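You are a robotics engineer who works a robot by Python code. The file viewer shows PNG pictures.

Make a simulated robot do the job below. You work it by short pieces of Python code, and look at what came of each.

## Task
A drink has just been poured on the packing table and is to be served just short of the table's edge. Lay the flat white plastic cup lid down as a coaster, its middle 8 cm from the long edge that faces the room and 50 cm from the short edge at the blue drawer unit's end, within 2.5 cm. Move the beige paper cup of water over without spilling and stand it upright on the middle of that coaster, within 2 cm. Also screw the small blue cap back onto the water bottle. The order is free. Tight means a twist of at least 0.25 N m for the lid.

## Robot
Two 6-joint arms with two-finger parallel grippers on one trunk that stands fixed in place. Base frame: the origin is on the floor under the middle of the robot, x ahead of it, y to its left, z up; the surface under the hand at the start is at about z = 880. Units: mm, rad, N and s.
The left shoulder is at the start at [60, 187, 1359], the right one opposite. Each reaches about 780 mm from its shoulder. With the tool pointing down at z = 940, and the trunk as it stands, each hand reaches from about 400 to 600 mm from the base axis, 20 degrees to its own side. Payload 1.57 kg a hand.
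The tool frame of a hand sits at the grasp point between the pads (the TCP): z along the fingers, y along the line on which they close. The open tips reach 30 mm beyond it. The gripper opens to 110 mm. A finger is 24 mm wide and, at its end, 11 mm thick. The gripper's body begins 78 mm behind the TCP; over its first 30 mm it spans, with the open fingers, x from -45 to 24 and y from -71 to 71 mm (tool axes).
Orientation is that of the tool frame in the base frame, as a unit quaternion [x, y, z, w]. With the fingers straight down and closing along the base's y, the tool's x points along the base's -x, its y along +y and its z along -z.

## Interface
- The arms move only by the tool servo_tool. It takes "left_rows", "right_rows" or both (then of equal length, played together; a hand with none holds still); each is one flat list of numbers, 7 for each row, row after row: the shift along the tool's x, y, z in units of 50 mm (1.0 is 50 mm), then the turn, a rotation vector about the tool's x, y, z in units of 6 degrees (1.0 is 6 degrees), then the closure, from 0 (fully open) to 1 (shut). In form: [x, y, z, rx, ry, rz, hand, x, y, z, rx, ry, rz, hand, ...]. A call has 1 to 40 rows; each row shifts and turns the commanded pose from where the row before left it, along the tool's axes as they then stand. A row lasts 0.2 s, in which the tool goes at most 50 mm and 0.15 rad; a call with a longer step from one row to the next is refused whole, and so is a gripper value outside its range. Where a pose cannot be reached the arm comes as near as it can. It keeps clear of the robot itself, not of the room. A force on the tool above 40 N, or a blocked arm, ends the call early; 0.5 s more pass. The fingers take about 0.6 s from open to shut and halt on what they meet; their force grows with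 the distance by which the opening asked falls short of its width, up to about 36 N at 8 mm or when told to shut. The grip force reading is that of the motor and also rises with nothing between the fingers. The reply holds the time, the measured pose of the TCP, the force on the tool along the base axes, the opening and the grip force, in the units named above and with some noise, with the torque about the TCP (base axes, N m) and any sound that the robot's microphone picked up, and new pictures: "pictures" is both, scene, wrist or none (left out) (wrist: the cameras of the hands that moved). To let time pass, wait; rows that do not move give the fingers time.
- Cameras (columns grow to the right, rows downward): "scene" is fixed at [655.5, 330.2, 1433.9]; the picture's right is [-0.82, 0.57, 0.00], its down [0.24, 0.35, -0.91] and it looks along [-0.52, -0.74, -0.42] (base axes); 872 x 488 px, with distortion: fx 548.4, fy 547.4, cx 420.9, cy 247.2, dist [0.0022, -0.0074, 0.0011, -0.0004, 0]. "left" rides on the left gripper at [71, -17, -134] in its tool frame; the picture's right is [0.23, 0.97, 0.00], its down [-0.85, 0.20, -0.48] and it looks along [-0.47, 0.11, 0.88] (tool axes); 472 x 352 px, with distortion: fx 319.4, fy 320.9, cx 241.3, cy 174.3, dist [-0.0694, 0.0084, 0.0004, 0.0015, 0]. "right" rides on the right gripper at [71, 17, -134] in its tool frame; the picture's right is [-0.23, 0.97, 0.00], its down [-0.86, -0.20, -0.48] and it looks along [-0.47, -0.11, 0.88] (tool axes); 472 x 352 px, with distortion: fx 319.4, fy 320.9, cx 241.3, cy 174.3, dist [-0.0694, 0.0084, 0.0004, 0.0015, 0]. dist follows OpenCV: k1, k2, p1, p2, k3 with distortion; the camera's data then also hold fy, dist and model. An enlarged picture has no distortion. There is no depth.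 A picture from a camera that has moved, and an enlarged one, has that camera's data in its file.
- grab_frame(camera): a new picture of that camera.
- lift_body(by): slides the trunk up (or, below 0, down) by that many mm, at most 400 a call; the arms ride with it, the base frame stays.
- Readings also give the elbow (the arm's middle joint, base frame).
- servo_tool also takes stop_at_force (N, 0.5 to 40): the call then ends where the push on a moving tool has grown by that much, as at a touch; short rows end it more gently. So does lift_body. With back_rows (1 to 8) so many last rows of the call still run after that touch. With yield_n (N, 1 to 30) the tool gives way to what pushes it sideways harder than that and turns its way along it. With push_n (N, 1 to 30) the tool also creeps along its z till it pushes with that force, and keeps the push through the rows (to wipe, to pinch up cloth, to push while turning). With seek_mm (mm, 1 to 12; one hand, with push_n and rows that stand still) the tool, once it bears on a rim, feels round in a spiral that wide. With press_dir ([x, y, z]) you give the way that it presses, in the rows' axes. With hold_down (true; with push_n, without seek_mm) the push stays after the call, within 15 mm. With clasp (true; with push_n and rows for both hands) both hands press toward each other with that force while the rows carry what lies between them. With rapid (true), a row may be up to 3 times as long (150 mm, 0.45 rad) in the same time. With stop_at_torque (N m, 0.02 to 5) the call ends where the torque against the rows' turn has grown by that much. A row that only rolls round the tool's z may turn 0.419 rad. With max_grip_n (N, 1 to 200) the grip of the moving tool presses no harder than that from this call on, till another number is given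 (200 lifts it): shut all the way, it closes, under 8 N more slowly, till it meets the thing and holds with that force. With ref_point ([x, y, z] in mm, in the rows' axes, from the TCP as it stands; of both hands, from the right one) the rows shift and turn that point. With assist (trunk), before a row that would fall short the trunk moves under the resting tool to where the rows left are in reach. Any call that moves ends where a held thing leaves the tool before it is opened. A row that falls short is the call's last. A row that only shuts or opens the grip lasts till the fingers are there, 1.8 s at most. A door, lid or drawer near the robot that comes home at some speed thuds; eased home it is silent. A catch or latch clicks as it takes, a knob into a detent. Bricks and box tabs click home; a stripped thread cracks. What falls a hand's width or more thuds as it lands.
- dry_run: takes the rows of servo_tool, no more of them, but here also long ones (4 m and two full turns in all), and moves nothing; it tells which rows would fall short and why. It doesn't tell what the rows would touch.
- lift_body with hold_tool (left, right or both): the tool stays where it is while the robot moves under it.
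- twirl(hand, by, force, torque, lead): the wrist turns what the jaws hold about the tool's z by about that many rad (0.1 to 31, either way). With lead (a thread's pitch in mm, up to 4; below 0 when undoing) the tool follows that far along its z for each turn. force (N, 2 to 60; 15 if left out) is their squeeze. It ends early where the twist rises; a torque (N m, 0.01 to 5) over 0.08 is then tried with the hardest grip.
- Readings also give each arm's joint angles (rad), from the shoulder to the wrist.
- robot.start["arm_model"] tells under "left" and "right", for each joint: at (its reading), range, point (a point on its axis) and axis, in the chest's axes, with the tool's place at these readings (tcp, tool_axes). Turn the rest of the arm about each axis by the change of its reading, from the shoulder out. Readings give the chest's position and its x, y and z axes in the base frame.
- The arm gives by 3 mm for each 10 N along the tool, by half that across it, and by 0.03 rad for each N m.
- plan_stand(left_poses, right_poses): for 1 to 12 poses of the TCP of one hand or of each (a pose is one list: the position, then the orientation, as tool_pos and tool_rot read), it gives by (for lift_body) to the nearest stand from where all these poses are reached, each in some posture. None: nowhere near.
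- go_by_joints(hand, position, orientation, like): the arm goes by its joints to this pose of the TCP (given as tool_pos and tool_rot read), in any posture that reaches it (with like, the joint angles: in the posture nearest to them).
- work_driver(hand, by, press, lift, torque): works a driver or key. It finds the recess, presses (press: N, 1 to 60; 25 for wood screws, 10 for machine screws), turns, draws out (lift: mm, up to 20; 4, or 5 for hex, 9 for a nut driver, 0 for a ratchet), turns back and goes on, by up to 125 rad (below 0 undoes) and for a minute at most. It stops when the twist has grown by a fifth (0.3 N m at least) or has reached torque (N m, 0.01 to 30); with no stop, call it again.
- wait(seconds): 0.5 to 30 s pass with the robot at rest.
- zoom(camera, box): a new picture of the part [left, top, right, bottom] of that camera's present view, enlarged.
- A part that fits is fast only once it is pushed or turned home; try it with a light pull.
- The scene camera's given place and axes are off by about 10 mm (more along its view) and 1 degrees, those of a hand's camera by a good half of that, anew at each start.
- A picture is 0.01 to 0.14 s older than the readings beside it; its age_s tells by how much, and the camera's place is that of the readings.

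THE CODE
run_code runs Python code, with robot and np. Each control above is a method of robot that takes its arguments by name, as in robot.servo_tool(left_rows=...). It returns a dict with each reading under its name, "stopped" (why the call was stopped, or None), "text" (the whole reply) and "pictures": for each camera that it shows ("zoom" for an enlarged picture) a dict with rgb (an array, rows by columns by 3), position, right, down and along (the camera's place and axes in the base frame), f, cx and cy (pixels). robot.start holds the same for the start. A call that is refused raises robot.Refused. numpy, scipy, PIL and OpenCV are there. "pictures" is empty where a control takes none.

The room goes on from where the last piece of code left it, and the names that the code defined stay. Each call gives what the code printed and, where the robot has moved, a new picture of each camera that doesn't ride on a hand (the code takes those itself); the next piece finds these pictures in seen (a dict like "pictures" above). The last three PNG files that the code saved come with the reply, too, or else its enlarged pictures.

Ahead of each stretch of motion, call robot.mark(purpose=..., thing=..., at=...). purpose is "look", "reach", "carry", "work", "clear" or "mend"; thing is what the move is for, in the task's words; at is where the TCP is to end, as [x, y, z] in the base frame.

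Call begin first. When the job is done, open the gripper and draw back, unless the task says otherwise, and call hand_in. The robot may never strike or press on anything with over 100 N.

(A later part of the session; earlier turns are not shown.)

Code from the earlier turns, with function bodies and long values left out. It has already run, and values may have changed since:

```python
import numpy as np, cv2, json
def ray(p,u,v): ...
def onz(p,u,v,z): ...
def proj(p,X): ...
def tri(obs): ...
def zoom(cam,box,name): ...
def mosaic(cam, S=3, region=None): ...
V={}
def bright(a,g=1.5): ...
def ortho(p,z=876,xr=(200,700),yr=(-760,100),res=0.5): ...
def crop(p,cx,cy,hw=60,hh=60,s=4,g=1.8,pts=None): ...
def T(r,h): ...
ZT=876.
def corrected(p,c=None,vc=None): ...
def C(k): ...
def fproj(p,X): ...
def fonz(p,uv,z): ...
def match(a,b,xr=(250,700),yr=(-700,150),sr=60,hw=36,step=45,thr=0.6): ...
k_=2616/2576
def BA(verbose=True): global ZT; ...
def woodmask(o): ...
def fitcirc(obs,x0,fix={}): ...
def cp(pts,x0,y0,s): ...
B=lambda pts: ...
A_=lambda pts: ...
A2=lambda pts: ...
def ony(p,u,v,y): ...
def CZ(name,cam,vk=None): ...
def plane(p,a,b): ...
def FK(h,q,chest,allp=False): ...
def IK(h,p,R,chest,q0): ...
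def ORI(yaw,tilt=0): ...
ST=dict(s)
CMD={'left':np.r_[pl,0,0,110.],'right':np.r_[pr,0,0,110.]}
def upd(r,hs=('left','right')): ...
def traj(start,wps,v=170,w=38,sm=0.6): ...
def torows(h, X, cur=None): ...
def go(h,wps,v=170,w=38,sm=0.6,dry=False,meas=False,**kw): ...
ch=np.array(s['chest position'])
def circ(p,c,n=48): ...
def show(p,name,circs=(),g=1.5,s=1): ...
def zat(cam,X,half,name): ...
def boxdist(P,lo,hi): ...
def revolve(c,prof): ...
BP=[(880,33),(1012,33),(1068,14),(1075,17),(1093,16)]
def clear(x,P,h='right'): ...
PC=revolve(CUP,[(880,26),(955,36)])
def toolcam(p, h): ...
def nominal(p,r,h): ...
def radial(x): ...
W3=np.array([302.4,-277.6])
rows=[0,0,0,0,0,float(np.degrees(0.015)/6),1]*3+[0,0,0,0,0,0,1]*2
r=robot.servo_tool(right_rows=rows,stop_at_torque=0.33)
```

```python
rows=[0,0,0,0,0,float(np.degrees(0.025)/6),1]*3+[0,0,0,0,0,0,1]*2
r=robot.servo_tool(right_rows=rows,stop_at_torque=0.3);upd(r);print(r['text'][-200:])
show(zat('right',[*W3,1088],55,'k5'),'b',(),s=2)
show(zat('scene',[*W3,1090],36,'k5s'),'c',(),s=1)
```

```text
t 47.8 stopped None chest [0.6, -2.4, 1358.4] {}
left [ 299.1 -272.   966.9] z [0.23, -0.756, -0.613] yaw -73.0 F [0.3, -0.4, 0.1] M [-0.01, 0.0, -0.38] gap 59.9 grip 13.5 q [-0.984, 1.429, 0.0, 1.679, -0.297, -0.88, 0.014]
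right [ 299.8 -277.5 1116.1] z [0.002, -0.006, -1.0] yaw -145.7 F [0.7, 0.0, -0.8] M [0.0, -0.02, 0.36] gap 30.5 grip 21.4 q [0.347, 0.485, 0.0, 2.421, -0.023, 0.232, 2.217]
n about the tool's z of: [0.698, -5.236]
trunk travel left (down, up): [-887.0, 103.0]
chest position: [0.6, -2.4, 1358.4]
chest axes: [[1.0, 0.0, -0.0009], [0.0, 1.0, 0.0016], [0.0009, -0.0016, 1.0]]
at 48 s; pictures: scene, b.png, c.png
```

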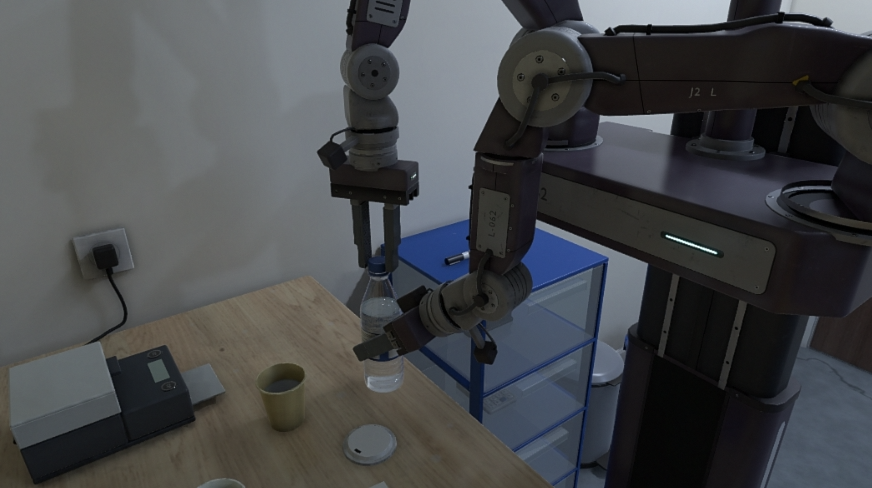

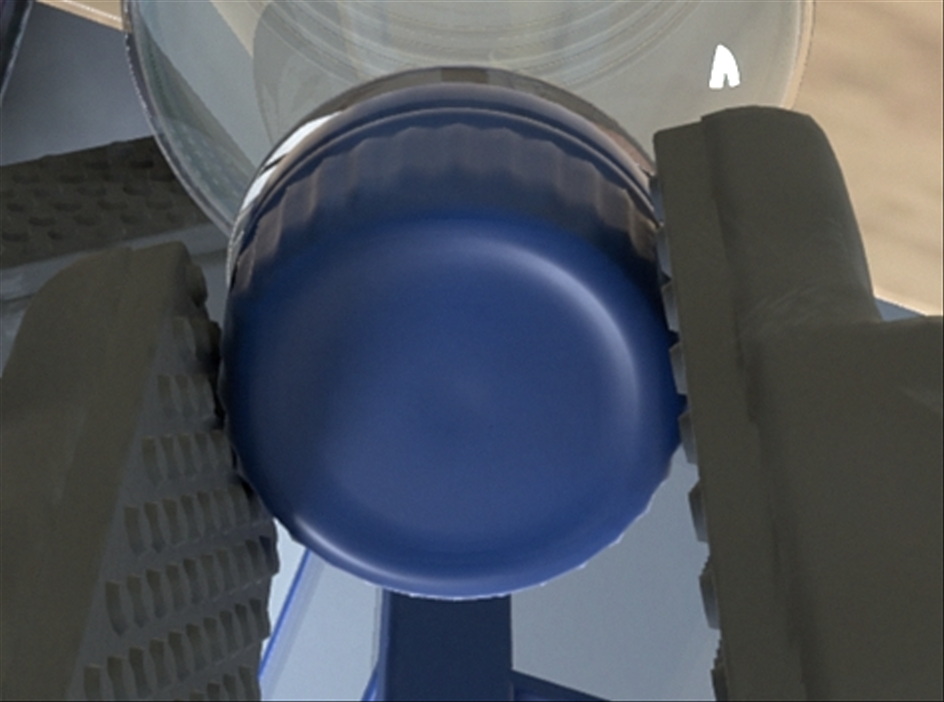

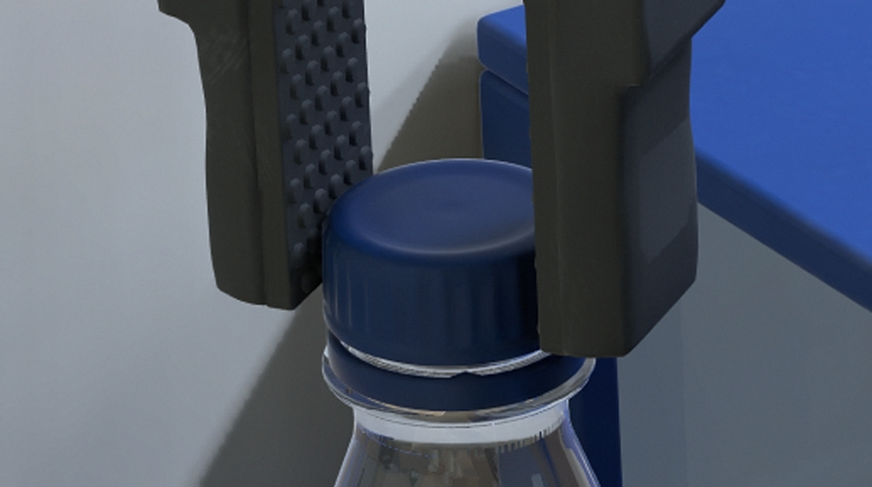

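```python
robot.mark(purpose='clear',thing='water bottle',at=ST['left_tool_pos'])
r=robot.servo_tool(left_rows=[0,0,0,0,0,0,1-104/110]);upd(r);CMD['left'][5]=104
p,R=T(r,'right');yw=np.degrees(np.arctan2(-R[0,1],R[1,1]));CMD['right']=np.r_[p,yw,0,0];Z0=p[2]
BK=np.array([293,-654.])
wb=[[p[0],p[1],Z0+22,yw,0,0],[p[0]+20,p[1]-75,Z0+27,yw,0,0],[*BK,Z0+27,-142,0,0],[*BK,Z0+5,-142,0,0]]
X=go('right',wb,v=[50,130,150,50],dry=True,meas=True);q=ST['right_joint angles']
for x in X[::2]:
    q,e=IK('right',x[:3],ORI(*x[3:5]),ch,q);print(x,clear(CMD['left'],revolve(x[:2],BP)+[0,0,x[2]-Z0],'left'),q,e)
```

```text
t 48.6 stopped None chest [0.5, -2.3, 1358.5] {}
left [ 298.8 -271.5  967.2] z [0.233, -0.753, -0.616] yaw -72.6 F [-0.3, 0.5, -0.1] M [-0.02, 0.04, -0.01] gap 103.6 grip 0.0 q [-0.988, 1.428, 0.0, 1.682, -0.286, -0.88, 0.014]
right [ 299.7 -277.6 1116.1] z [0.001, -0.004, -1.0] yaw -146.3 F [0.4, 0.0, -0.4] M [0.04, 0.03, 0.0] gap 30.5 grip 21.3 q [0.347, 0.485, 0.0, 2.419, -0.023, 0.234, 2.229]
21 rows; every row is in reach
[ 299.7  -277.6  1116.1  -146.28    0.      0.  ] [16. 18. 95.] [0.36 0.49 0.   2.41 0.   0.24 2.19] 0.0
[ 299.7  -277.6  1122.63 -146.28    0.      0.  ] [16. 16. 95.] [0.36 0.47 0.   2.41 0.   0.26 2.19] 0.0
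[ 302.99 -289.95 1136.27 -146.28    0.      0.  ] [ 16.  24. 108.] [0.4  0.43 0.   2.38 0.   0.34 2.15] 0.0
[ 313.52 -332.34 1141.6  -146.25    0.      0.  ] [ 22.  64. 151.] [0.52 0.47 0.   2.25 0.   0.43 2.03] 0.0
[ 316.53 -386.17 1143.06 -145.8     0.      0.  ] [ 56. 115. 203.] [0.66 0.53 0.   2.1  0.   0.51 1.88] 0.0
[ 311.59 -444.09 1143.1  -144.98    0.      0.  ] [104. 169. 257.] [0.8  0.61 0.   1.94 0.   0.6  1.73] 0.0
[ 306.45 -502.12 1143.1  -144.16    0.      0.  ] [157. 222. 312.] [0.91 0.71 0.   1.73 0.   0.71 1.61] 0.0
[ 301.31 -560.16 1143.1  -143.33    0.      0.  ] [212. 276. 367.] [1.   0.83 0.   1.46 0.   0.85 1.51] 0.0
[ 296.21 -617.79 1142.97 -142.51    0.      0.  ] [267. 331. 423.] [ 1.07  1.    0.    1.11 -0.    1.03  1.42] 0.0
[ 293.24 -651.26 1134.75 -142.04    0.      0.  ] [300. 364. 456.] [ 1.1   1.15  0.    0.82 -0.    1.17  1.37] 0.0
[ 293.   -654.   1122.77 -142.      0.      0.  ] [302. 367. 458.] [ 1.11  1.19  0.    0.79 -0.    1.16  1.37] 0.0
at 49 s; pictures: scene
```

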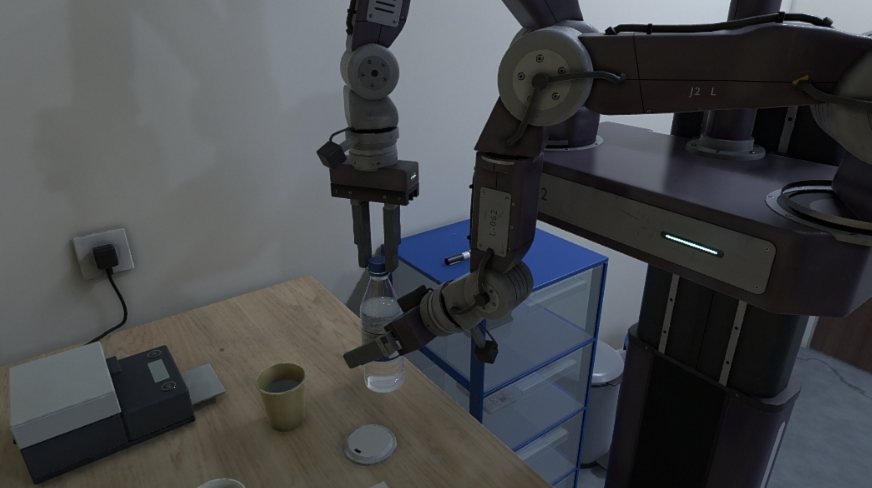

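```python
robot.mark(purpose='carry',thing='water bottle',at=[*BK,Z0])
r=go('right',[[p[0],p[1],Z0+16,yw,0,0]],v=45,sm=0.2)
if r['right_contact_force'][2]<-2.8 and not r['stopped']:
    r=go('right',wb[1:],v=[110,145,50],sm=0.8)
cs=[[*BK,942.5+5,32.7],[*BK,1076.3+5,16.4]]
show(zat('scene',[*BK,1050],170,'m2s'),'c',cs)
show(zat('right',[*BK,1000],130,'m2'),'b',cs,s=2)
```

```text
t 49.7 stopped None chest [0.7, -2.5, 1358.4] {}
right [ 301.  -278.1 1131.4] z [0.004, -0.007, -1.0] yaw -146.0 F [0.3, 0.0, -4.1] M [-0.02, 0.03, -0.02] gap 30.5 grip 21.0 q [0.349, 0.421, 0.0, 2.421, -0.019, 0.293, 2.218]
t 55.0 stopped None chest [1.4, -4.5, 1358.3] {}
right [ 298.  -651.8 1123.6] z [0.006, -0.004, -1.0] yaw -141.6 F [-0.5, 0.3, -4.4] M [0.0, 0.01, 0.04] gap 30.5 grip 21.1 q [1.1, 1.155, 0.0, 0.848, 0.003, 1.127, 1.37]
at 55 s; pictures: scene, c.png, b.png
```

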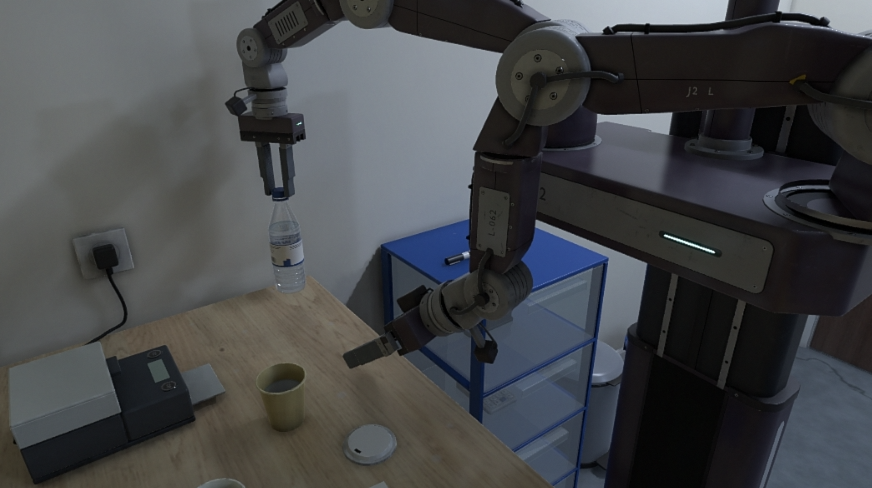

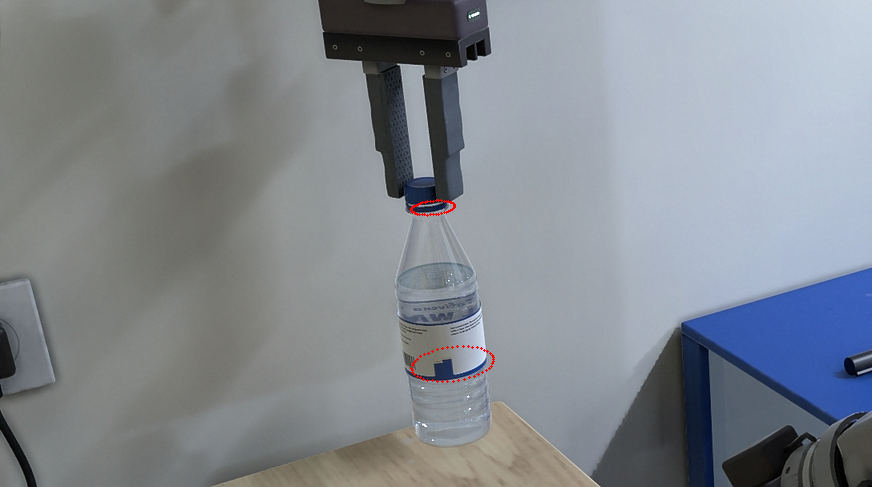

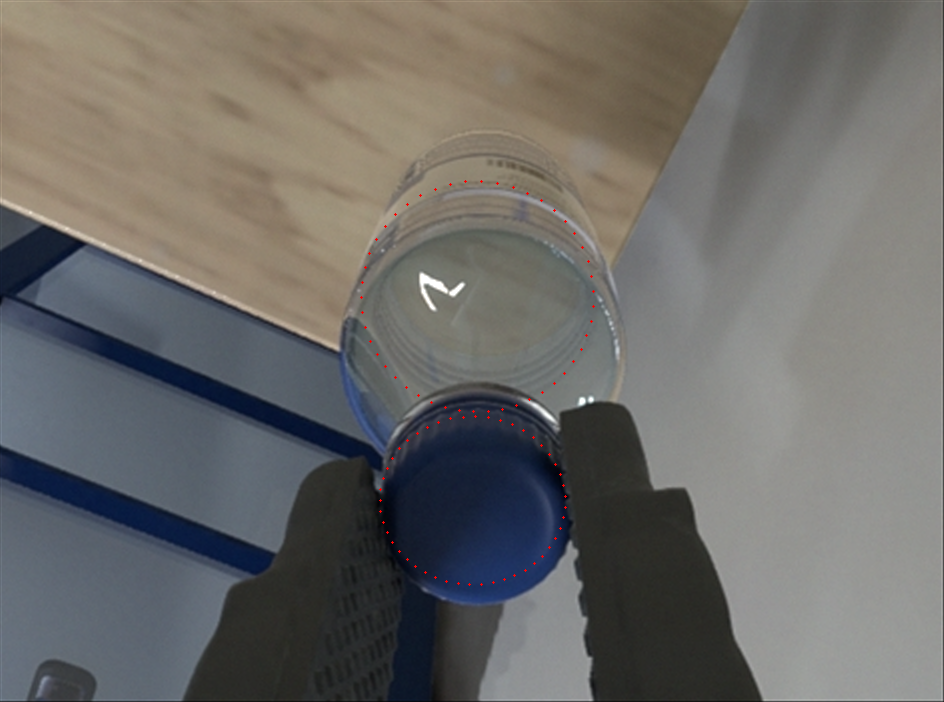

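```python
r=robot.servo_tool(right_rows=[0,0,3/50,0,0,0,1]*2+[0,0,1.3/50,0,0,0,1]*3,stop_at_force=7);upd(r,['right'])
```

```text
t 56.4 stopped None chest [-0.1, -2.4, 1358.8] {}
right [ 297.2 -653.8 1115.3] z [0.008, -0.006, -1.0] yaw -141.6 F [0.0, -0.1, 1.5] M [0.02, 0.04, -0.03] gap 30.5 grip 21.1 q [1.1, 1.173, 0.0, 0.843, 0.003, 1.115, 1.37]
at 56 s; pictures: scene
```

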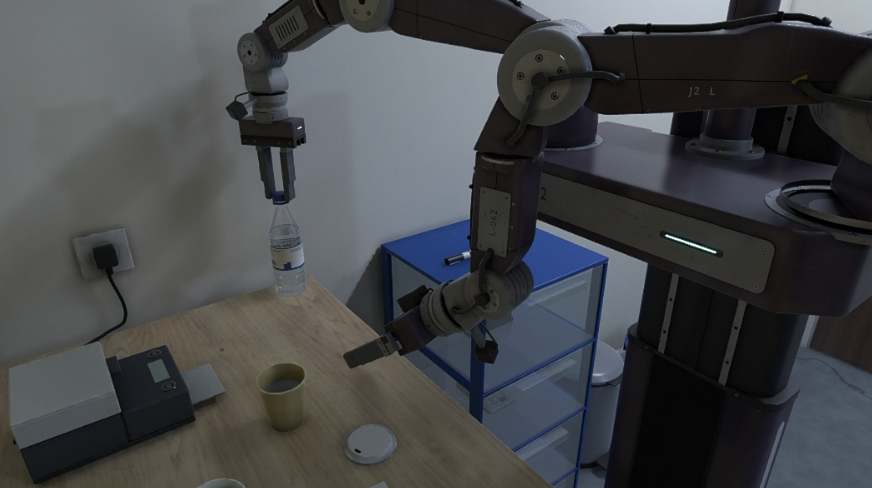

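```python
p=np.array(ST['right_tool_pos']);CMD['right']=np.r_[p,-141.6,0,0]
robot.mark(purpose='clear',thing='water bottle',at=[285,-550,1215])
X=traj(np.r_[p,-141.6,0,56],[[p[0],p[1]+3,p[2]+35,-141.6,0,64],[285,-550,1215,-125,0,110]],v=[90,170])
r=robot.servo_tool(right_rows=[0,0,0,0,0,0,1-56/110]+torows('right',X));CMD['right']=X[-1];upd(r,['right'])
show(zat('scene',[*BK,1000],120,'m2s'),'c')
p,R=T(ST,'left');CMD['left']=np.r_[p,-72.6,52,104]
LID=np.array([389.6,-174.0]);YD=-50
a1=np.array([335,-240,982.]);a2=np.array([372,-196,975.])
wl=[[*a1,radial(a1),30,100],[*a2,radial(a2),8,98],[*LID,950,YD,0,96]]
X=go('left',wl,dry=True,meas=True);q=ST['left_joint angles']
X2=traj(X[-1],[[*LID,908,YD,0,92]],v=100)
print(robot.dry_run(left_rows=torows('left',np.vstack([X,X2[1:]]),T(ST,'left')))['text'])
for x in np.vstack([X,X2]):
    q,e=IK('left',x[:3],ORI(*x[3:5]),ch,q);print(x,clear(x,PC,'left'),q,e,FK('left',q,ch,True)[2][5])
```

```text
t 60.2 stopped None chest [-0.1, -2.4, 1358.7] {}
right [ 281.5 -549.8 1213.4] z [0.007, -0.005, -1.0] yaw -125.4 F [-0.1, -0.5, 0.2] M [-0.01, 0.0, 0.03] gap 107.3 grip 0.1 q [1.018, 0.618, 0.0, 1.55, 0.002, 0.96, 1.169]
11 rows; every row is in reach
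every row is in reach
[ 299.5 -271.9  965.7  -72.6   52.   104. ] [ 52. 126. 206.] [-0.99  1.43  0.    1.67 -0.29 -0.87  0.01] 0.0 [ 242.25  -89.15 1115.28]
[ 301.16 -270.41  966.46  -71.89   50.97  103.81] [ 50. 126. 206.] [-0.99  1.42  0.    1.67 -0.27 -0.84  0.02] 0.0 [ 242.48  -90.96 1119.45]
[ 305.97 -266.08  968.67  -69.82   47.99  103.27] [ 47. 129. 208.] [-1.    1.38  0.    1.69 -0.24 -0.77  0.02] 0.0 [ 243.7   -96.59 1131.28]
[ 313.95 -258.92  972.33  -66.4    43.05  102.37] [ 44. 132. 210.] [-1.    1.33  0.    1.69 -0.18 -0.63  0.03] 0.0 [ 247.54 -106.89 1149.9 ]
[ 323.62 -250.16  976.63  -62.3    37.06  101.3 ] [ 44. 135. 212.] [-1.    1.27  0.    1.67 -0.11 -0.45  0.04] 0.0 [ 255.56 -120.47 1170.53]
[ 333.83 -240.05  979.23  -58.75   30.81  100.33] [ 48. 136. 213.] [-0.99  1.24  0.    1.62 -0.06 -0.26  0.03] 0.0 [ 269.25 -133.6  1187.91]
[ 344.72 -228.2   979.64  -55.88   24.24   99.52] [ 56. 134. 211.] [-0.97  1.23  0.    1.53 -0.05 -0.05  0.05] 0.0 [ 288.77 -145.58 1201.21]
[ 356.3  -214.67  977.87  -53.69   17.35   98.84] [ 65. 129. 208.] [-0.94  1.25  0.    1.41  0.    0.18 -0.  ] 0.0 [ 313.39 -156.24 1209.8 ]
[ 368.8  -199.59  971.31  -51.93   10.39   97.96] [ 78. 118. 201.] [-0.9   1.31  0.    1.25  0.    0.4  -0.01] 0.0 [ 341.77 -165.05 1210.32]
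[ 379.82 -186.14  962.12  -50.71    4.65   97.03] [ 90. 105. 193.] [-0.86  1.39  0.    1.07  0.    0.6  -0.03] 0.0 [ 367.34 -170.86 1204.32]
[ 386.99 -177.27  953.71  -50.14    1.19   96.3 ] [ 89.  94. 186.] [-0.84  1.46  0.    0.92  0.    0.74 -0.04] 0.0 [ 383.75 -173.36 1196.66]
[ 389.6 -174.   950.   -50.     0.    96. ] [ 89.  90. 183.] [-0.83  1.5   0.    0.86 -0.    0.79 -0.04] 0.0 [ 389.59 -173.96 1193.  ]
[ 389.6 -174.   950.   -50.     0.    96. ] [ 89.  90. 183.] [-0.83  1.5   0.    0.86 -0.    0.79 -0.04] 0.0 [ 389.59 -173.96 1193.  ]
[ 389.6  -174.    947.59  -50.      0.     95.77] [ 89.  88. 181.] [-0.83  1.51  0.    0.85 -0.    0.79 -0.04] 0.0 [ 389.59 -173.96 1190.59]
[ 389.6  -174.    940.59  -50.      0.     95.1 ] [ 89.  82. 177.] [-0.83  1.53  0.    0.82 -0.    0.79 -0.04] 0.0 [ 389.59 -173.96 1183.59]
[ 389.6 -174.   929.   -50.     0.    94. ] [ 89.  74. 171.] [-0.83  1.58  0.    0.76 -0.    0.8  -0.04] 0.0 [ 389.59 -173.96 1172.  ]
[ 389.6  -174.    917.41  -50.      0.     92.9 ] [ 89.  66. 164.] [-0.83  1.63  0.    0.7  -0.    0.82 -0.04] 0.0 [ 389.59 -173.96 1160.41]
[ 389.6  -174.    910.41  -50.      0.     92.23] [ 88.  62. 161.] [-0.83  1.67  0.    0.65 -0.    0.83 -0.04] 0.0 [ 389.59 -173.96 1153.41]
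[ 389.6 -174.   908.   -50.     0.    92. ] [ 88.  61. 160.] [-0.83  1.68  0.    0.63 -0.    0.83 -0.04] 0.0 [ 389.59 -173.96 1151.  ]
at 60 s; pictures: scene, c.png
```

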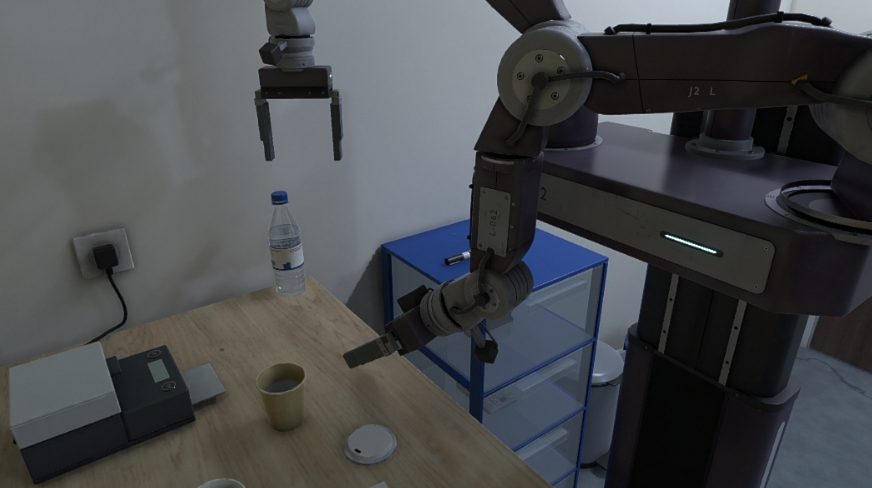

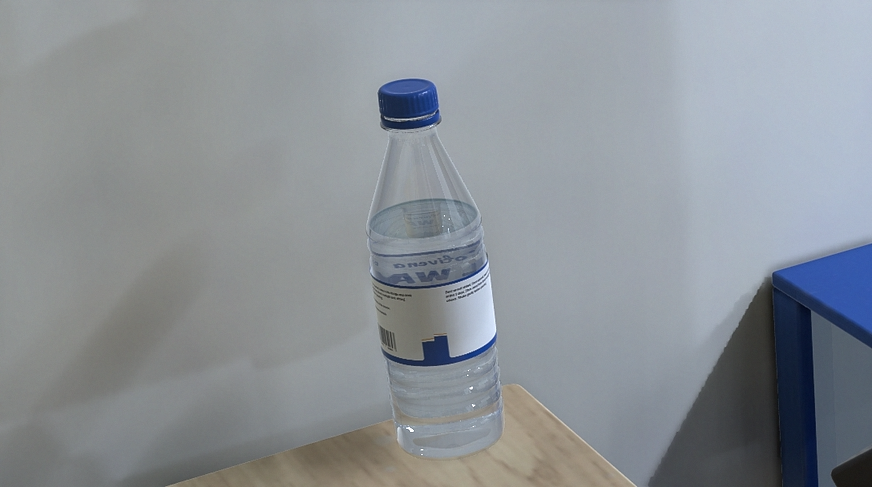

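```python
robot.mark(purpose='reach',thing='white plastic cup lid',at=[*LID,910])
wl[-1][2]=940
r=go('left',wl,meas=True)
V['l2']=mosaic('left',2)
cs=[[*LID,883,36.2],[*LID,887.5,29.5]]
show(C('l2'),'a',cs)
show(zat('scene',[*LID,895],70,'c2s'),'c',cs)
```

```text
t 62.8 stopped None chest [2.4, -4.0, 1358.8] {}
left [ 387.8 -172.1  941.7] z [-0.002, 0.001, -1.0] yaw -49.5 F [0.4, 1.0, -0.4] M [-0.01, -0.02, -0.02] gap 97.7 grip 0.0 q [-0.829, 1.504, 0.0, 0.874, 0.0, 0.761, -0.038]
at 63 s; pictures: scene, a.png, c.png
```

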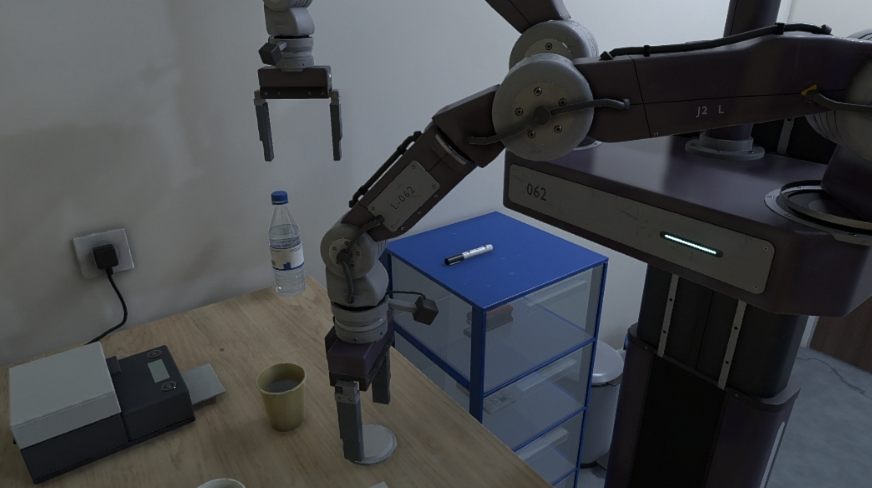

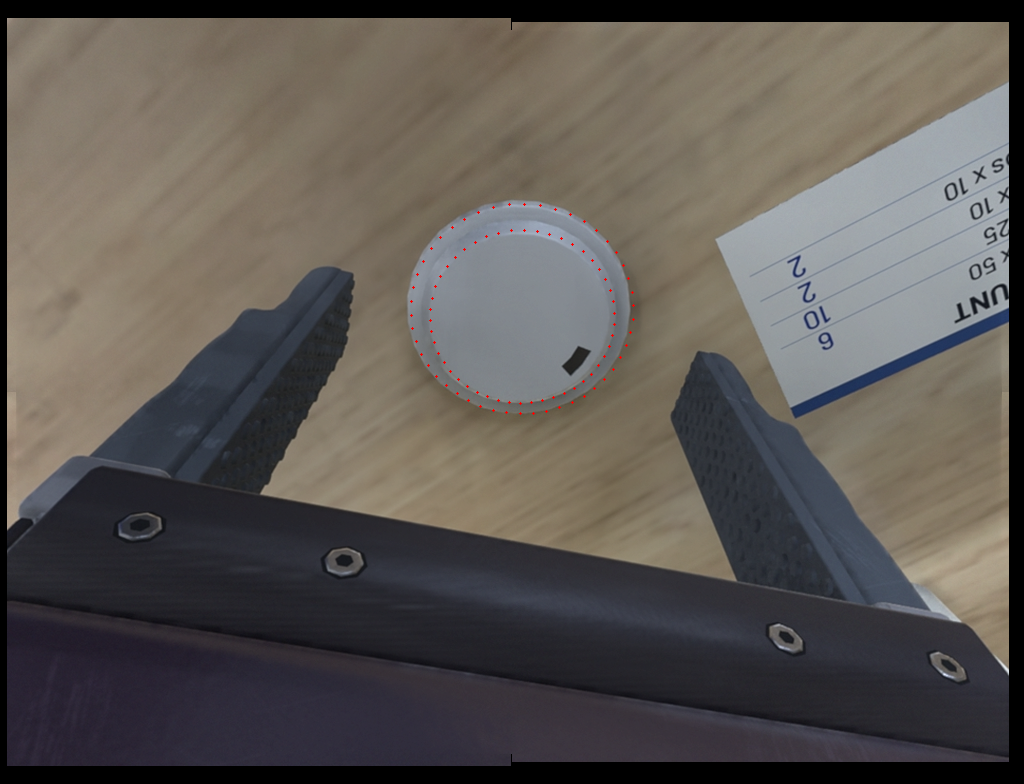

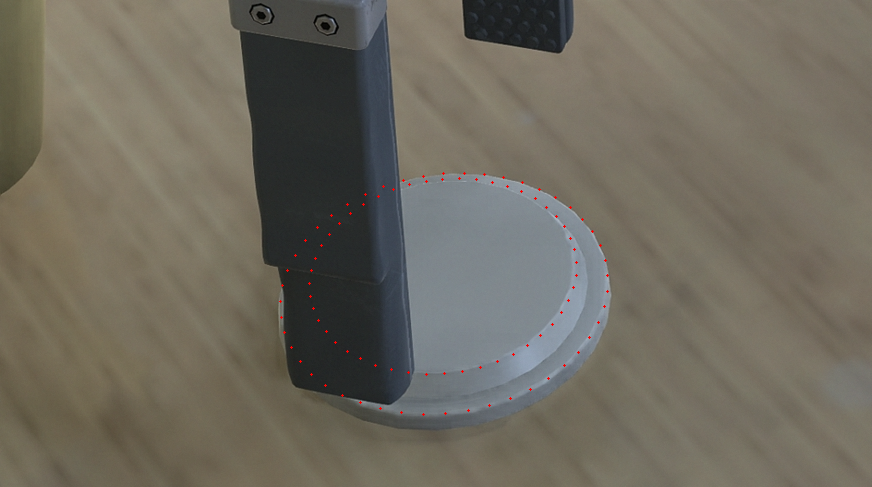

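```python
LID=np.array([389.0,-174.5])
p,R=T(ST,'left');d=R.T@(np.r_[LID,915]-p)/50/6;cl=1-88/110
rows=[*d,0,0,0,cl]*6+[0,0,1.2/50,0,0,0,cl]*8+[0,0,-0.6/50,0,0,0,cl]
r=robot.servo_tool(left_rows=[float(a) for a in rows],stop_at_force=3,back_rows=1);upd(r,['left'])
show(zat('scene',[*LID,885],70,'c2s'),'c',cs)
show(zat('left',[*LID,885],140,'c2'),'b',cs,s=2)
```

```text
t 65.8 stopped None chest [2.2, -4.0, 1358.8] {}
left [ 390.5 -176.5  910.8] z [-0.003, 0.003, -1.0] yaw -49.5 F [-0.9, -0.9, -0.4] M [-0.02, -0.02, 0.0] gap 89.7 grip 0.0 q [-0.833, 1.663, 0.0, 0.649, 0.0, 0.829, -0.037]
at 66 s; pictures: scene, c.png, b.png
```

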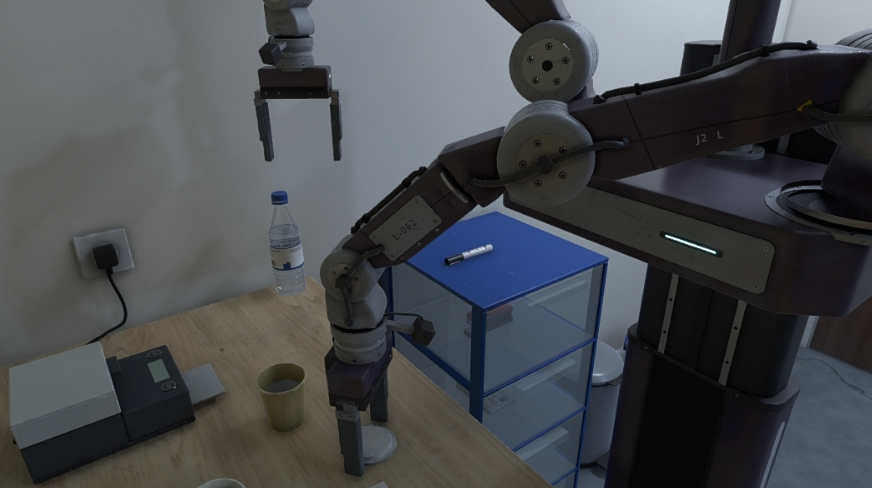

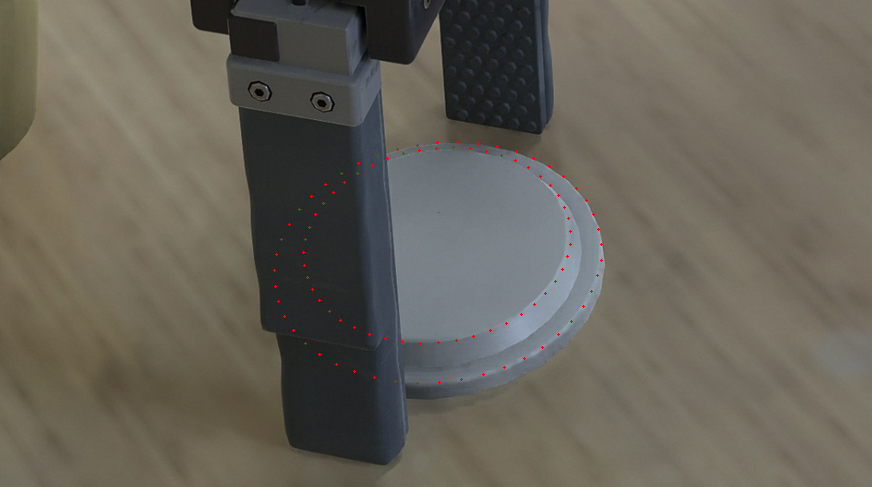

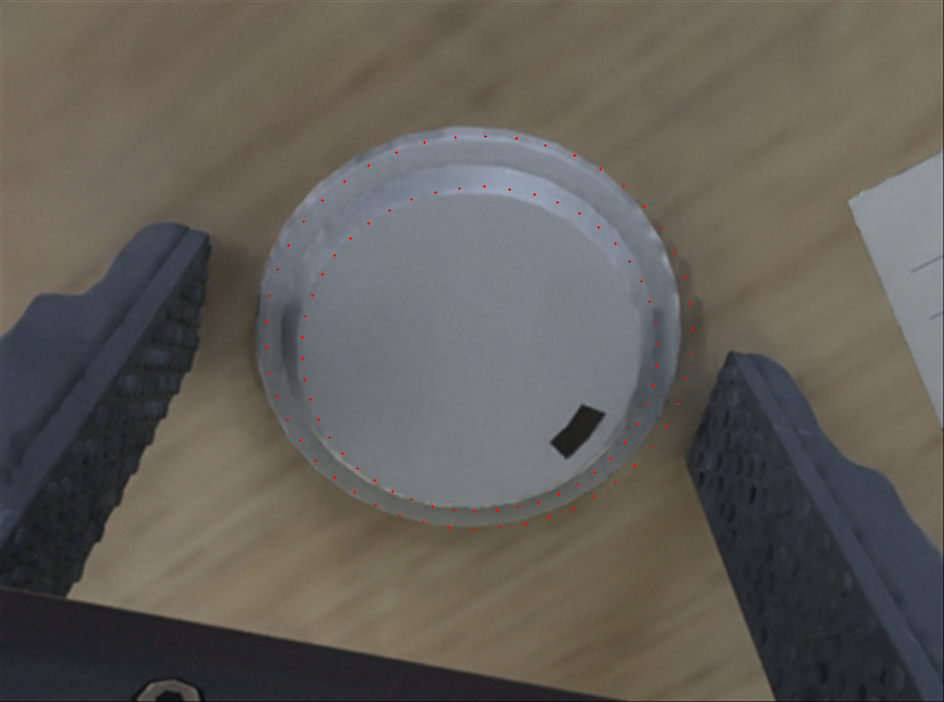

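```python
print(r['text'][-350:])
r=robot.servo_tool(left_rows=[0,0,0,0,0,0,1],max_grip_n=7);upd(r,['left'])
show(zat('scene',[*LID,885],70,'c2s'),'c',cs)
show(zat('left',[*LID,885],140,'c2'),'b',cs,s=2)
```

```text
[1.016, 0.62, 0.0, 1.548, 0.002, 0.962, 1.162]
right_elbow: [162.8, -354.1, 1572.4]
left joints allow a turn about the tool's z of: [2.967, -2.967]
a touch in row 12; it went on from row 15
trunk travel left (down, up): [-887.0, 103.0]
chest position: [2.2, -4.0, 1358.8]
chest axes: [[1.0, 0.0, -0.0009], [0.0, 1.0, 0.0022], [0.0009, -0.0022, 1.0]]
t 68.3 stopped None chest [2.2, -4.0, 1358.8] {}
left [ 390.9 -176.4  911. ] z [0.004, -0.002, -1.0] yaw -49.7 F [0.0, 0.8, 0.6] M [0.02, 0.02, 0.0] gap 68.5 grip 7.1 q [-0.833, 1.655, 0.0, 0.668, -0.002, 0.813, -0.035]
at 68 s; pictures: scene, c.png, b.png
```

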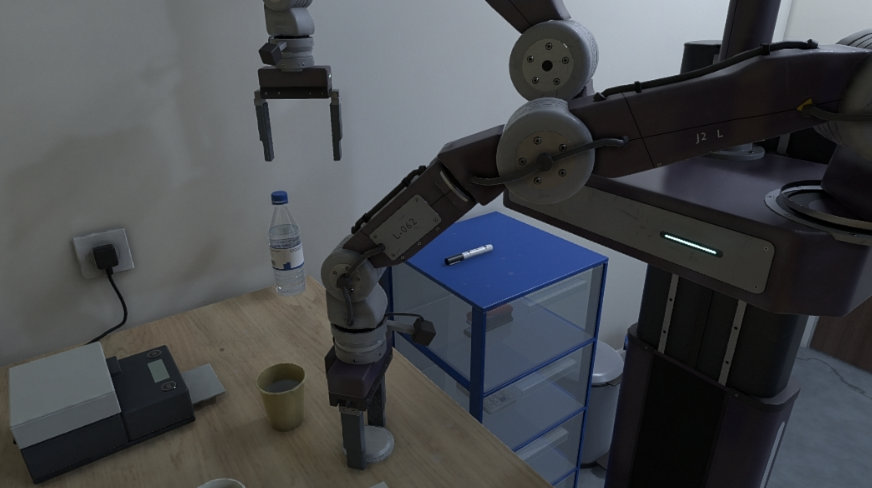

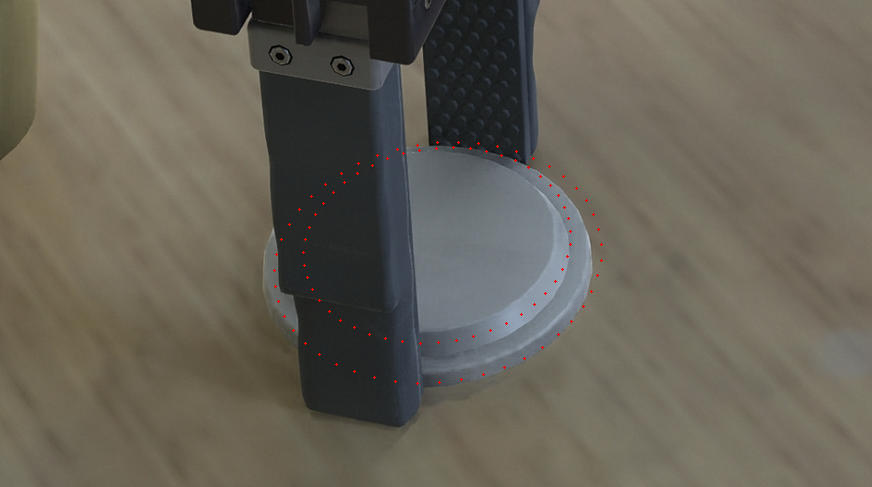

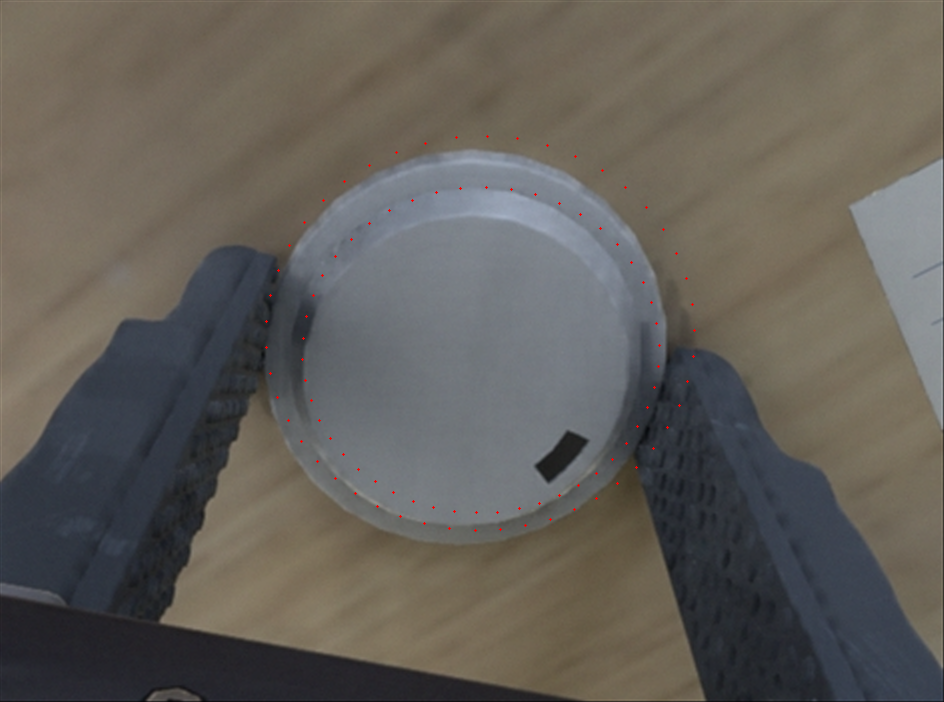

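```python
S0,L0,R0=C('s0'),C('l0'),C('r0')
print('edge long',fonz(R0,[(700,172),(1100,63)],ZT),fonz(L0,[(1000,70)],ZT),fonz(S0,np.array([(1100,973),(1600,1407)])*k_,ZT))
print('edge short',fonz(R0,[(350,540)],ZT),fonz(S0,np.array([(800,845),(400,965)])*k_,ZT),fonz(C('r1'),[(650,194),(950,176)],ZT))
TG=np.array([319.,-199.]);p,R=T(ST,'left');CMD['left']=np.r_[p,-49.7,0,0];zl=p[2]
robot.mark(purpose='carry',thing='white plastic cup lid',at=[*TG,zl])
r=go('left',[[p[0],p[1],zl+18,-49.7,0,0],[*TG,zl+18,-49.7,0,0],[*TG,zl+4,-49.7,0,0]],v=[50,100,40],sm=0.4)
cs=[[*TG,883+4,36.2],[*TG,887.5+4,29.5]]
show(zat('scene',[*TG,885],70,'c2s'),'c',cs)
show(zat('left',[*TG,885],140,'c2'),'b',cs,s=2)
```

```text
edge long [[ 238.05 -405.06  878.96]
 [ 237.12 -182.37  878.96]] [[239.45  69.27 878.96]] [[ 238.66 -421.67  878.96]
 [ 239.49    2.39  878.96]]
edge short [[ 402.75 -699.05  878.96]] [[ 327.46 -698.82  878.96]
 [ 594.92 -698.63  878.96]] [[ 378.13 -699.02  878.96]
 [ 567.5  -701.    878.96]]
t 70.6 stopped None chest [1.9, -4.2, 1358.8] {}
left [ 318.3 -198.9  914.3] z [0.002, -0.001, -1.0] yaw -49.7 F [-0.2, 0.6, 0.0] M [-0.02, -0.01, 0.05] gap 67.9 grip 6.0 q [-0.979, 1.508, 0.0, 1.012, -0.003, 0.616, 0.113]
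at 71 s; pictures: scene, c.png, b.png
```

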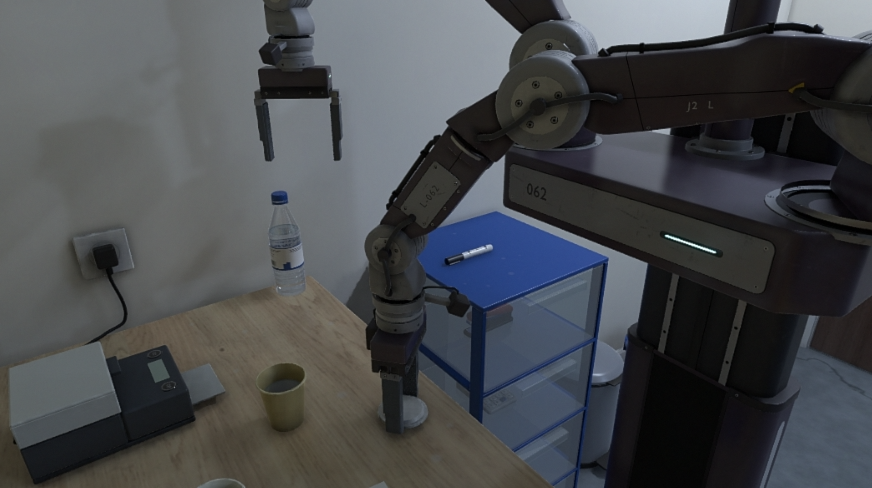

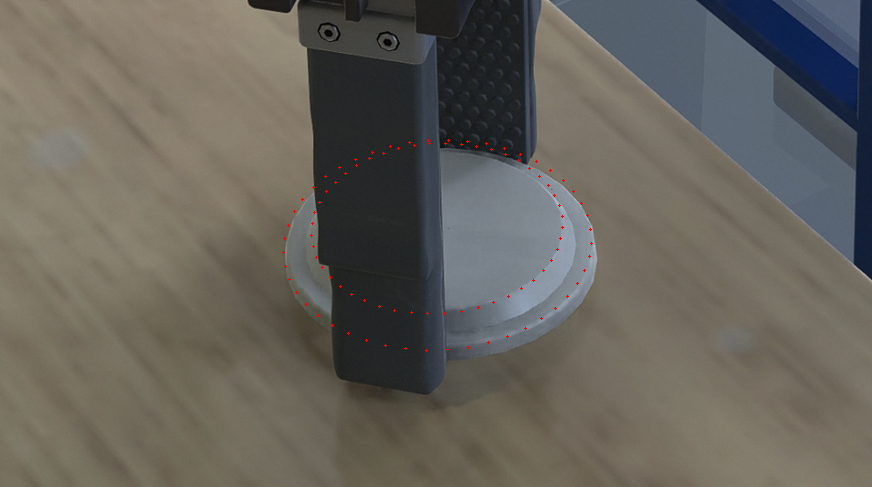

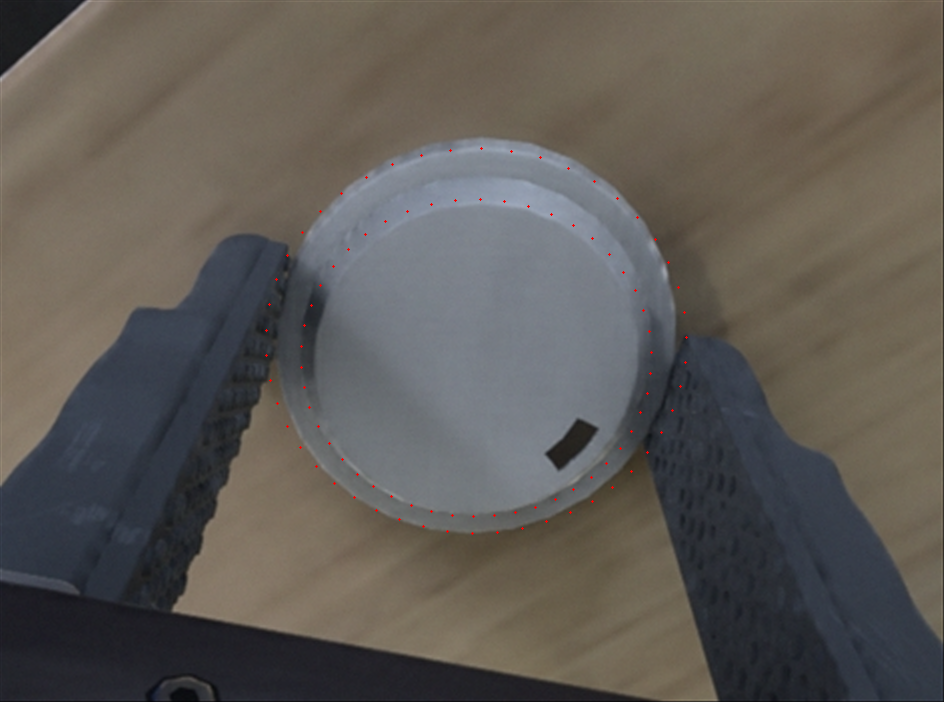

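```python
r=robot.servo_tool(left_rows=[0,0,1.7/50,0,0,0,1]*2,stop_at_force=4);upd(r,['left'])
robot.mark(purpose='clear',thing='white plastic cup lid',at=[*TG,945])
r=robot.servo_tool(left_rows=[0,0,0,0,0,0,1-92/110]);upd(r,['left'])
p,R=T(ST,'left');CMD['left']=np.r_[p,-49.7,0,92]
CUP=np.array([461.0,-288.3]);YU,TU=-50,45;RU=ORI(YU,TU);GU=np.r_[CUP,917]-8*RU[:,2];hu=np.r_[np.cos(np.radians(YU)),np.sin(np.radians(YU)),0]
PU=GU-62*hu+[0,0,28];print(GU,PU)
a1=np.array([p[0]+4,p[1],944.]);a2=np.array([368,-205,958.])
wl=[[*a1,-52,4,96],[*a2,radial(a2),24,102],[*PU,YU,TU,102]]
X=go('left',wl,v=[100,170,170],dry=True,meas=True);q=ST['left_joint angles']
X2=traj(X[-1],[[*GU,YU,TU,90]],v=100)
YT=-58;GT=np.r_[TG,917+8.5]-8*ORI(YT,TU)[:,2]
X3=traj(X2[-1],[[*GU+[0,0,28],YU,TU,0],[*GT+[0,0,20],YT,TU,0],[*GT,YT,TU,0]],v=100)
print(robot.dry_run(left_rows=torows('left',np.vstack([X,X2[1:],X3[1:]]),T(ST,'left')))['text'])
for x in np.vstack([X,X2,X3[::2]]):
    q,e=IK('left',x[:3],ORI(*x[3:5]),ch,q);print(x,clear(x,PC,'left'),q,e,FK('left',q,ch,True)[2][5])
```

```text
t 71.4 stopped None chest [1.9, -4.1, 1358.8] {}
left [ 319.9 -199.   910.4] z [0.004, -0.002, -1.0] yaw -49.7 F [-0.3, 0.2, -0.9] M [-0.01, -0.03, -0.02] gap 67.9 grip 6.3 q [-0.979, 1.524, 0.0, 0.991, -0.003, 0.621, 0.113]
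t 72.0 stopped None chest [1.9, -4.2, 1358.8] {}
left [ 317.7 -197.7  911.5] z [0.002, -0.001, -1.0] yaw -49.7 F [-0.3, 0.2, 1.0] M [0.0, 0.01, -0.02] gap 91.9 grip 0.1 q [-0.981, 1.522, 0.0, 0.995, -0.003, 0.621, 0.115]
[ 457.36 -283.97  922.66] [ 417.51 -236.47  950.66]
11 rows; every row is in reach
every row is in reach
[ 317.7 -197.7  911.5  -49.7    0.    92. ] [114.  88. 192.] [-0.98  1.53  0.    0.97 -0.    0.64  0.11] 0.0 [ 317.7  -197.66 1154.5 ]
[ 318.07 -197.7   914.51  -49.91    0.37   92.37] [113.  89. 193.] [-0.98  1.52  0.    1.   -0.    0.62  0.11] 0.0 [ 317.06 -196.46 1157.51]
[ 319.21 -197.71  923.19  -50.53    1.47   93.45] [113.  94. 197.] [-0.98  1.47  0.    1.07 -0.    0.58  0.1 ] 0.0 [ 315.25 -192.88 1166.11]
[ 323.9  -198.24  934.87  -51.28    4.24   95.19] [109. 101. 203.] [-0.97  1.41  0.    1.17 -0.01  0.49  0.09] 0.0 [ 312.66 -184.2  1177.2 ]
[ 333.33 -199.58  945.36  -51.84    8.87   97.27] [100. 109. 206.] [-0.96  1.35  0.    1.29 -0.03  0.35  0.08] 0.0 [ 310.18 -170.08 1185.45]
[ 347.12 -201.75  951.65  -51.99   14.98   99.28] [ 87. 115. 206.] [-0.94  1.31  0.    1.4  -0.05  0.17  0.08] 0.0 [ 308.43 -152.23 1186.39]
[ 362.66 -205.86  954.78  -51.84   21.66  100.85] [ 73. 117. 200.] [-0.92  1.3   0.    1.47  0.57 -0.01 -0.56] 0.0 [ 307.18 -135.28 1180.59]
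[ 378.27 -212.45  955.61  -51.49   28.34  101.75] [ 58. 116. 191.] [-0.9   1.32  0.    1.5   0.   -0.18 -0.  ] 0.0 [ 306.44 -122.15 1169.46]
[ 393.95 -221.49  954.15  -50.94   35.01  102.  ] [ 45. 111. 179.] [-0.88  1.36  0.    1.5  -0.01 -0.33  0.  ] 0.0 [ 306.11 -113.21 1153.17]
[ 406.95 -229.76  952.22  -50.42   40.52  102.  ] [ 35. 104. 166.] [-0.88  1.41  0.    1.47 -0.01 -0.45  0.  ] 0.0 [ 306.36 -108.03 1136.92]
[ 414.81 -234.75  951.06  -50.11   43.85  102.  ] [ 31.  99. 159.] [-0.87  1.45  0.    1.44 -0.01 -0.51  0.  ] 0.0 [ 306.83 -105.55 1126.27]
[ 417.51 -236.47  950.66  -50.     45.    102.  ] [ 29.  97. 156.] [-0.87  1.46  0.    1.43 -0.   -0.53  0.  ] 0.0 [ 307.06 -104.81 1122.46]
[ 417.51 -236.47  950.66  -50.     45.    102.  ] [ 29.  97. 156.] [-0.87  1.46  0.    1.43 -0.   -0.53  0.  ] 0.0 [ 307.06 -104.81 1122.46]
[ 419.23 -238.52  949.45  -50.     45.    101.48] [ 28.  94. 153.] [-0.87  1.47  0.    1.41 -0.01 -0.52  0.  ] 0.0 [ 308.77 -106.86 1121.25]
[ 424.21 -244.45  945.95  -50.     45.     99.98] [ 24.  86. 145.] [-0.87  1.49  0.    1.35 -0.01 -0.49  0.  ] 0.0 [ 313.76 -112.79 1117.75]
[ 432.46 -254.28  940.16  -50.     45.     97.5 ] [ 18.  73. 131.] [-0.87  1.54  0.    1.25 -0.01 -0.43  0.  ] 0.0 [ 322.   -122.62 1111.96]
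[ 442.42 -266.16  933.16  -50.     45.     94.5 ] [ 15.  57. 114.] [-0.87  1.6   0.    1.11 -0.01 -0.35  0.  ] 0.0 [ 331.97 -134.5  1104.96]
[ 450.67 -275.99  927.36  -50.     45.     92.02] [ 13.  44. 100.] [-0.87  1.65  0.    0.98 -0.01 -0.27  0.01] 0.0 [ 340.22 -144.33 1099.16]
[ 455.65 -281.92  923.86  -50.     45.     90.52] [12. 36. 91.] [-0.87  1.7   0.    0.88 -0.01 -0.22  0.01] 0.0 [ 345.2  -150.26 1095.66]
[ 457.36 -283.97  922.66  -50.     45.     90.  ] [11. 34. 89.] [-0.87  1.71  0.    0.85 -0.01 -0.2   0.01] 0.0 [ 346.91 -152.31 1094.46]
[ 457.36 -283.97  922.66  -50.     45.     90.  ] [11. 34. 89.] [-0.87  1.71  0.    0.85 -0.01 -0.2   0.01] 0.0 [ 346.91 -152.31 1094.46]
[ 457.36 -283.97  928.63  -50.     45.     70.81] [ 1. 38. 90.] [-0.87  1.69  0.    0.88 -0.01 -0.21  0.01] 0.0 [ 346.91 -152.31 1100.43]
[ 455.36 -282.69  943.76  -50.11   45.     22.18] [ 0. 50. 98.] [-0.87  1.61  0.    0.99 -0.01 -0.24  0.01] 0.0 [ 345.17 -150.81 1115.57]
[ 435.62 -270.16  950.69  -51.23   45.      0.14] [  0.  71. 121.] [-0.88  1.53  0.    1.19 -0.03 -0.36  0.02] 0.0 [ 328.03 -136.16 1122.49]
[ 403.57 -249.81  950.85  -53.04   45.     -0.  ] [  3.  96. 155.] [-0.9   1.46  0.    1.42 -0.04 -0.53  0.01] 0.0 [ 300.26 -112.47 1122.65]
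[ 371.43 -229.4   950.96  -54.86   45.     -0.  ] [ 40. 120. 189.] [-0.91  1.42  0.    1.61 -0.05 -0.67  0.01] 0.0 [ 272.54  -88.85 1122.76]
[ 339.3  -209.    951.06  -56.68   45.     -0.  ] [ 77. 146. 225.] [-0.94  1.4   0.    1.77 -0.05 -0.81 -0.  ] 0.0 [ 244.92  -65.38 1122.86]
[ 318.5  -195.79  940.98  -57.86   45.     -0.  ] [103. 159. 246.] [-0.96  1.43  0.    1.83 -0.05 -0.91 -0.01] 0.0 [ 227.09  -50.26 1112.78]
[ 316.   -194.2   931.16  -58.     45.      0.  ] [107. 157. 247.] [-0.96  1.46  0.    1.81 -0.05 -0.92 -0.01] 0.0 [ 224.95  -48.45 1102.96]
at 72 s; pictures: scene
```

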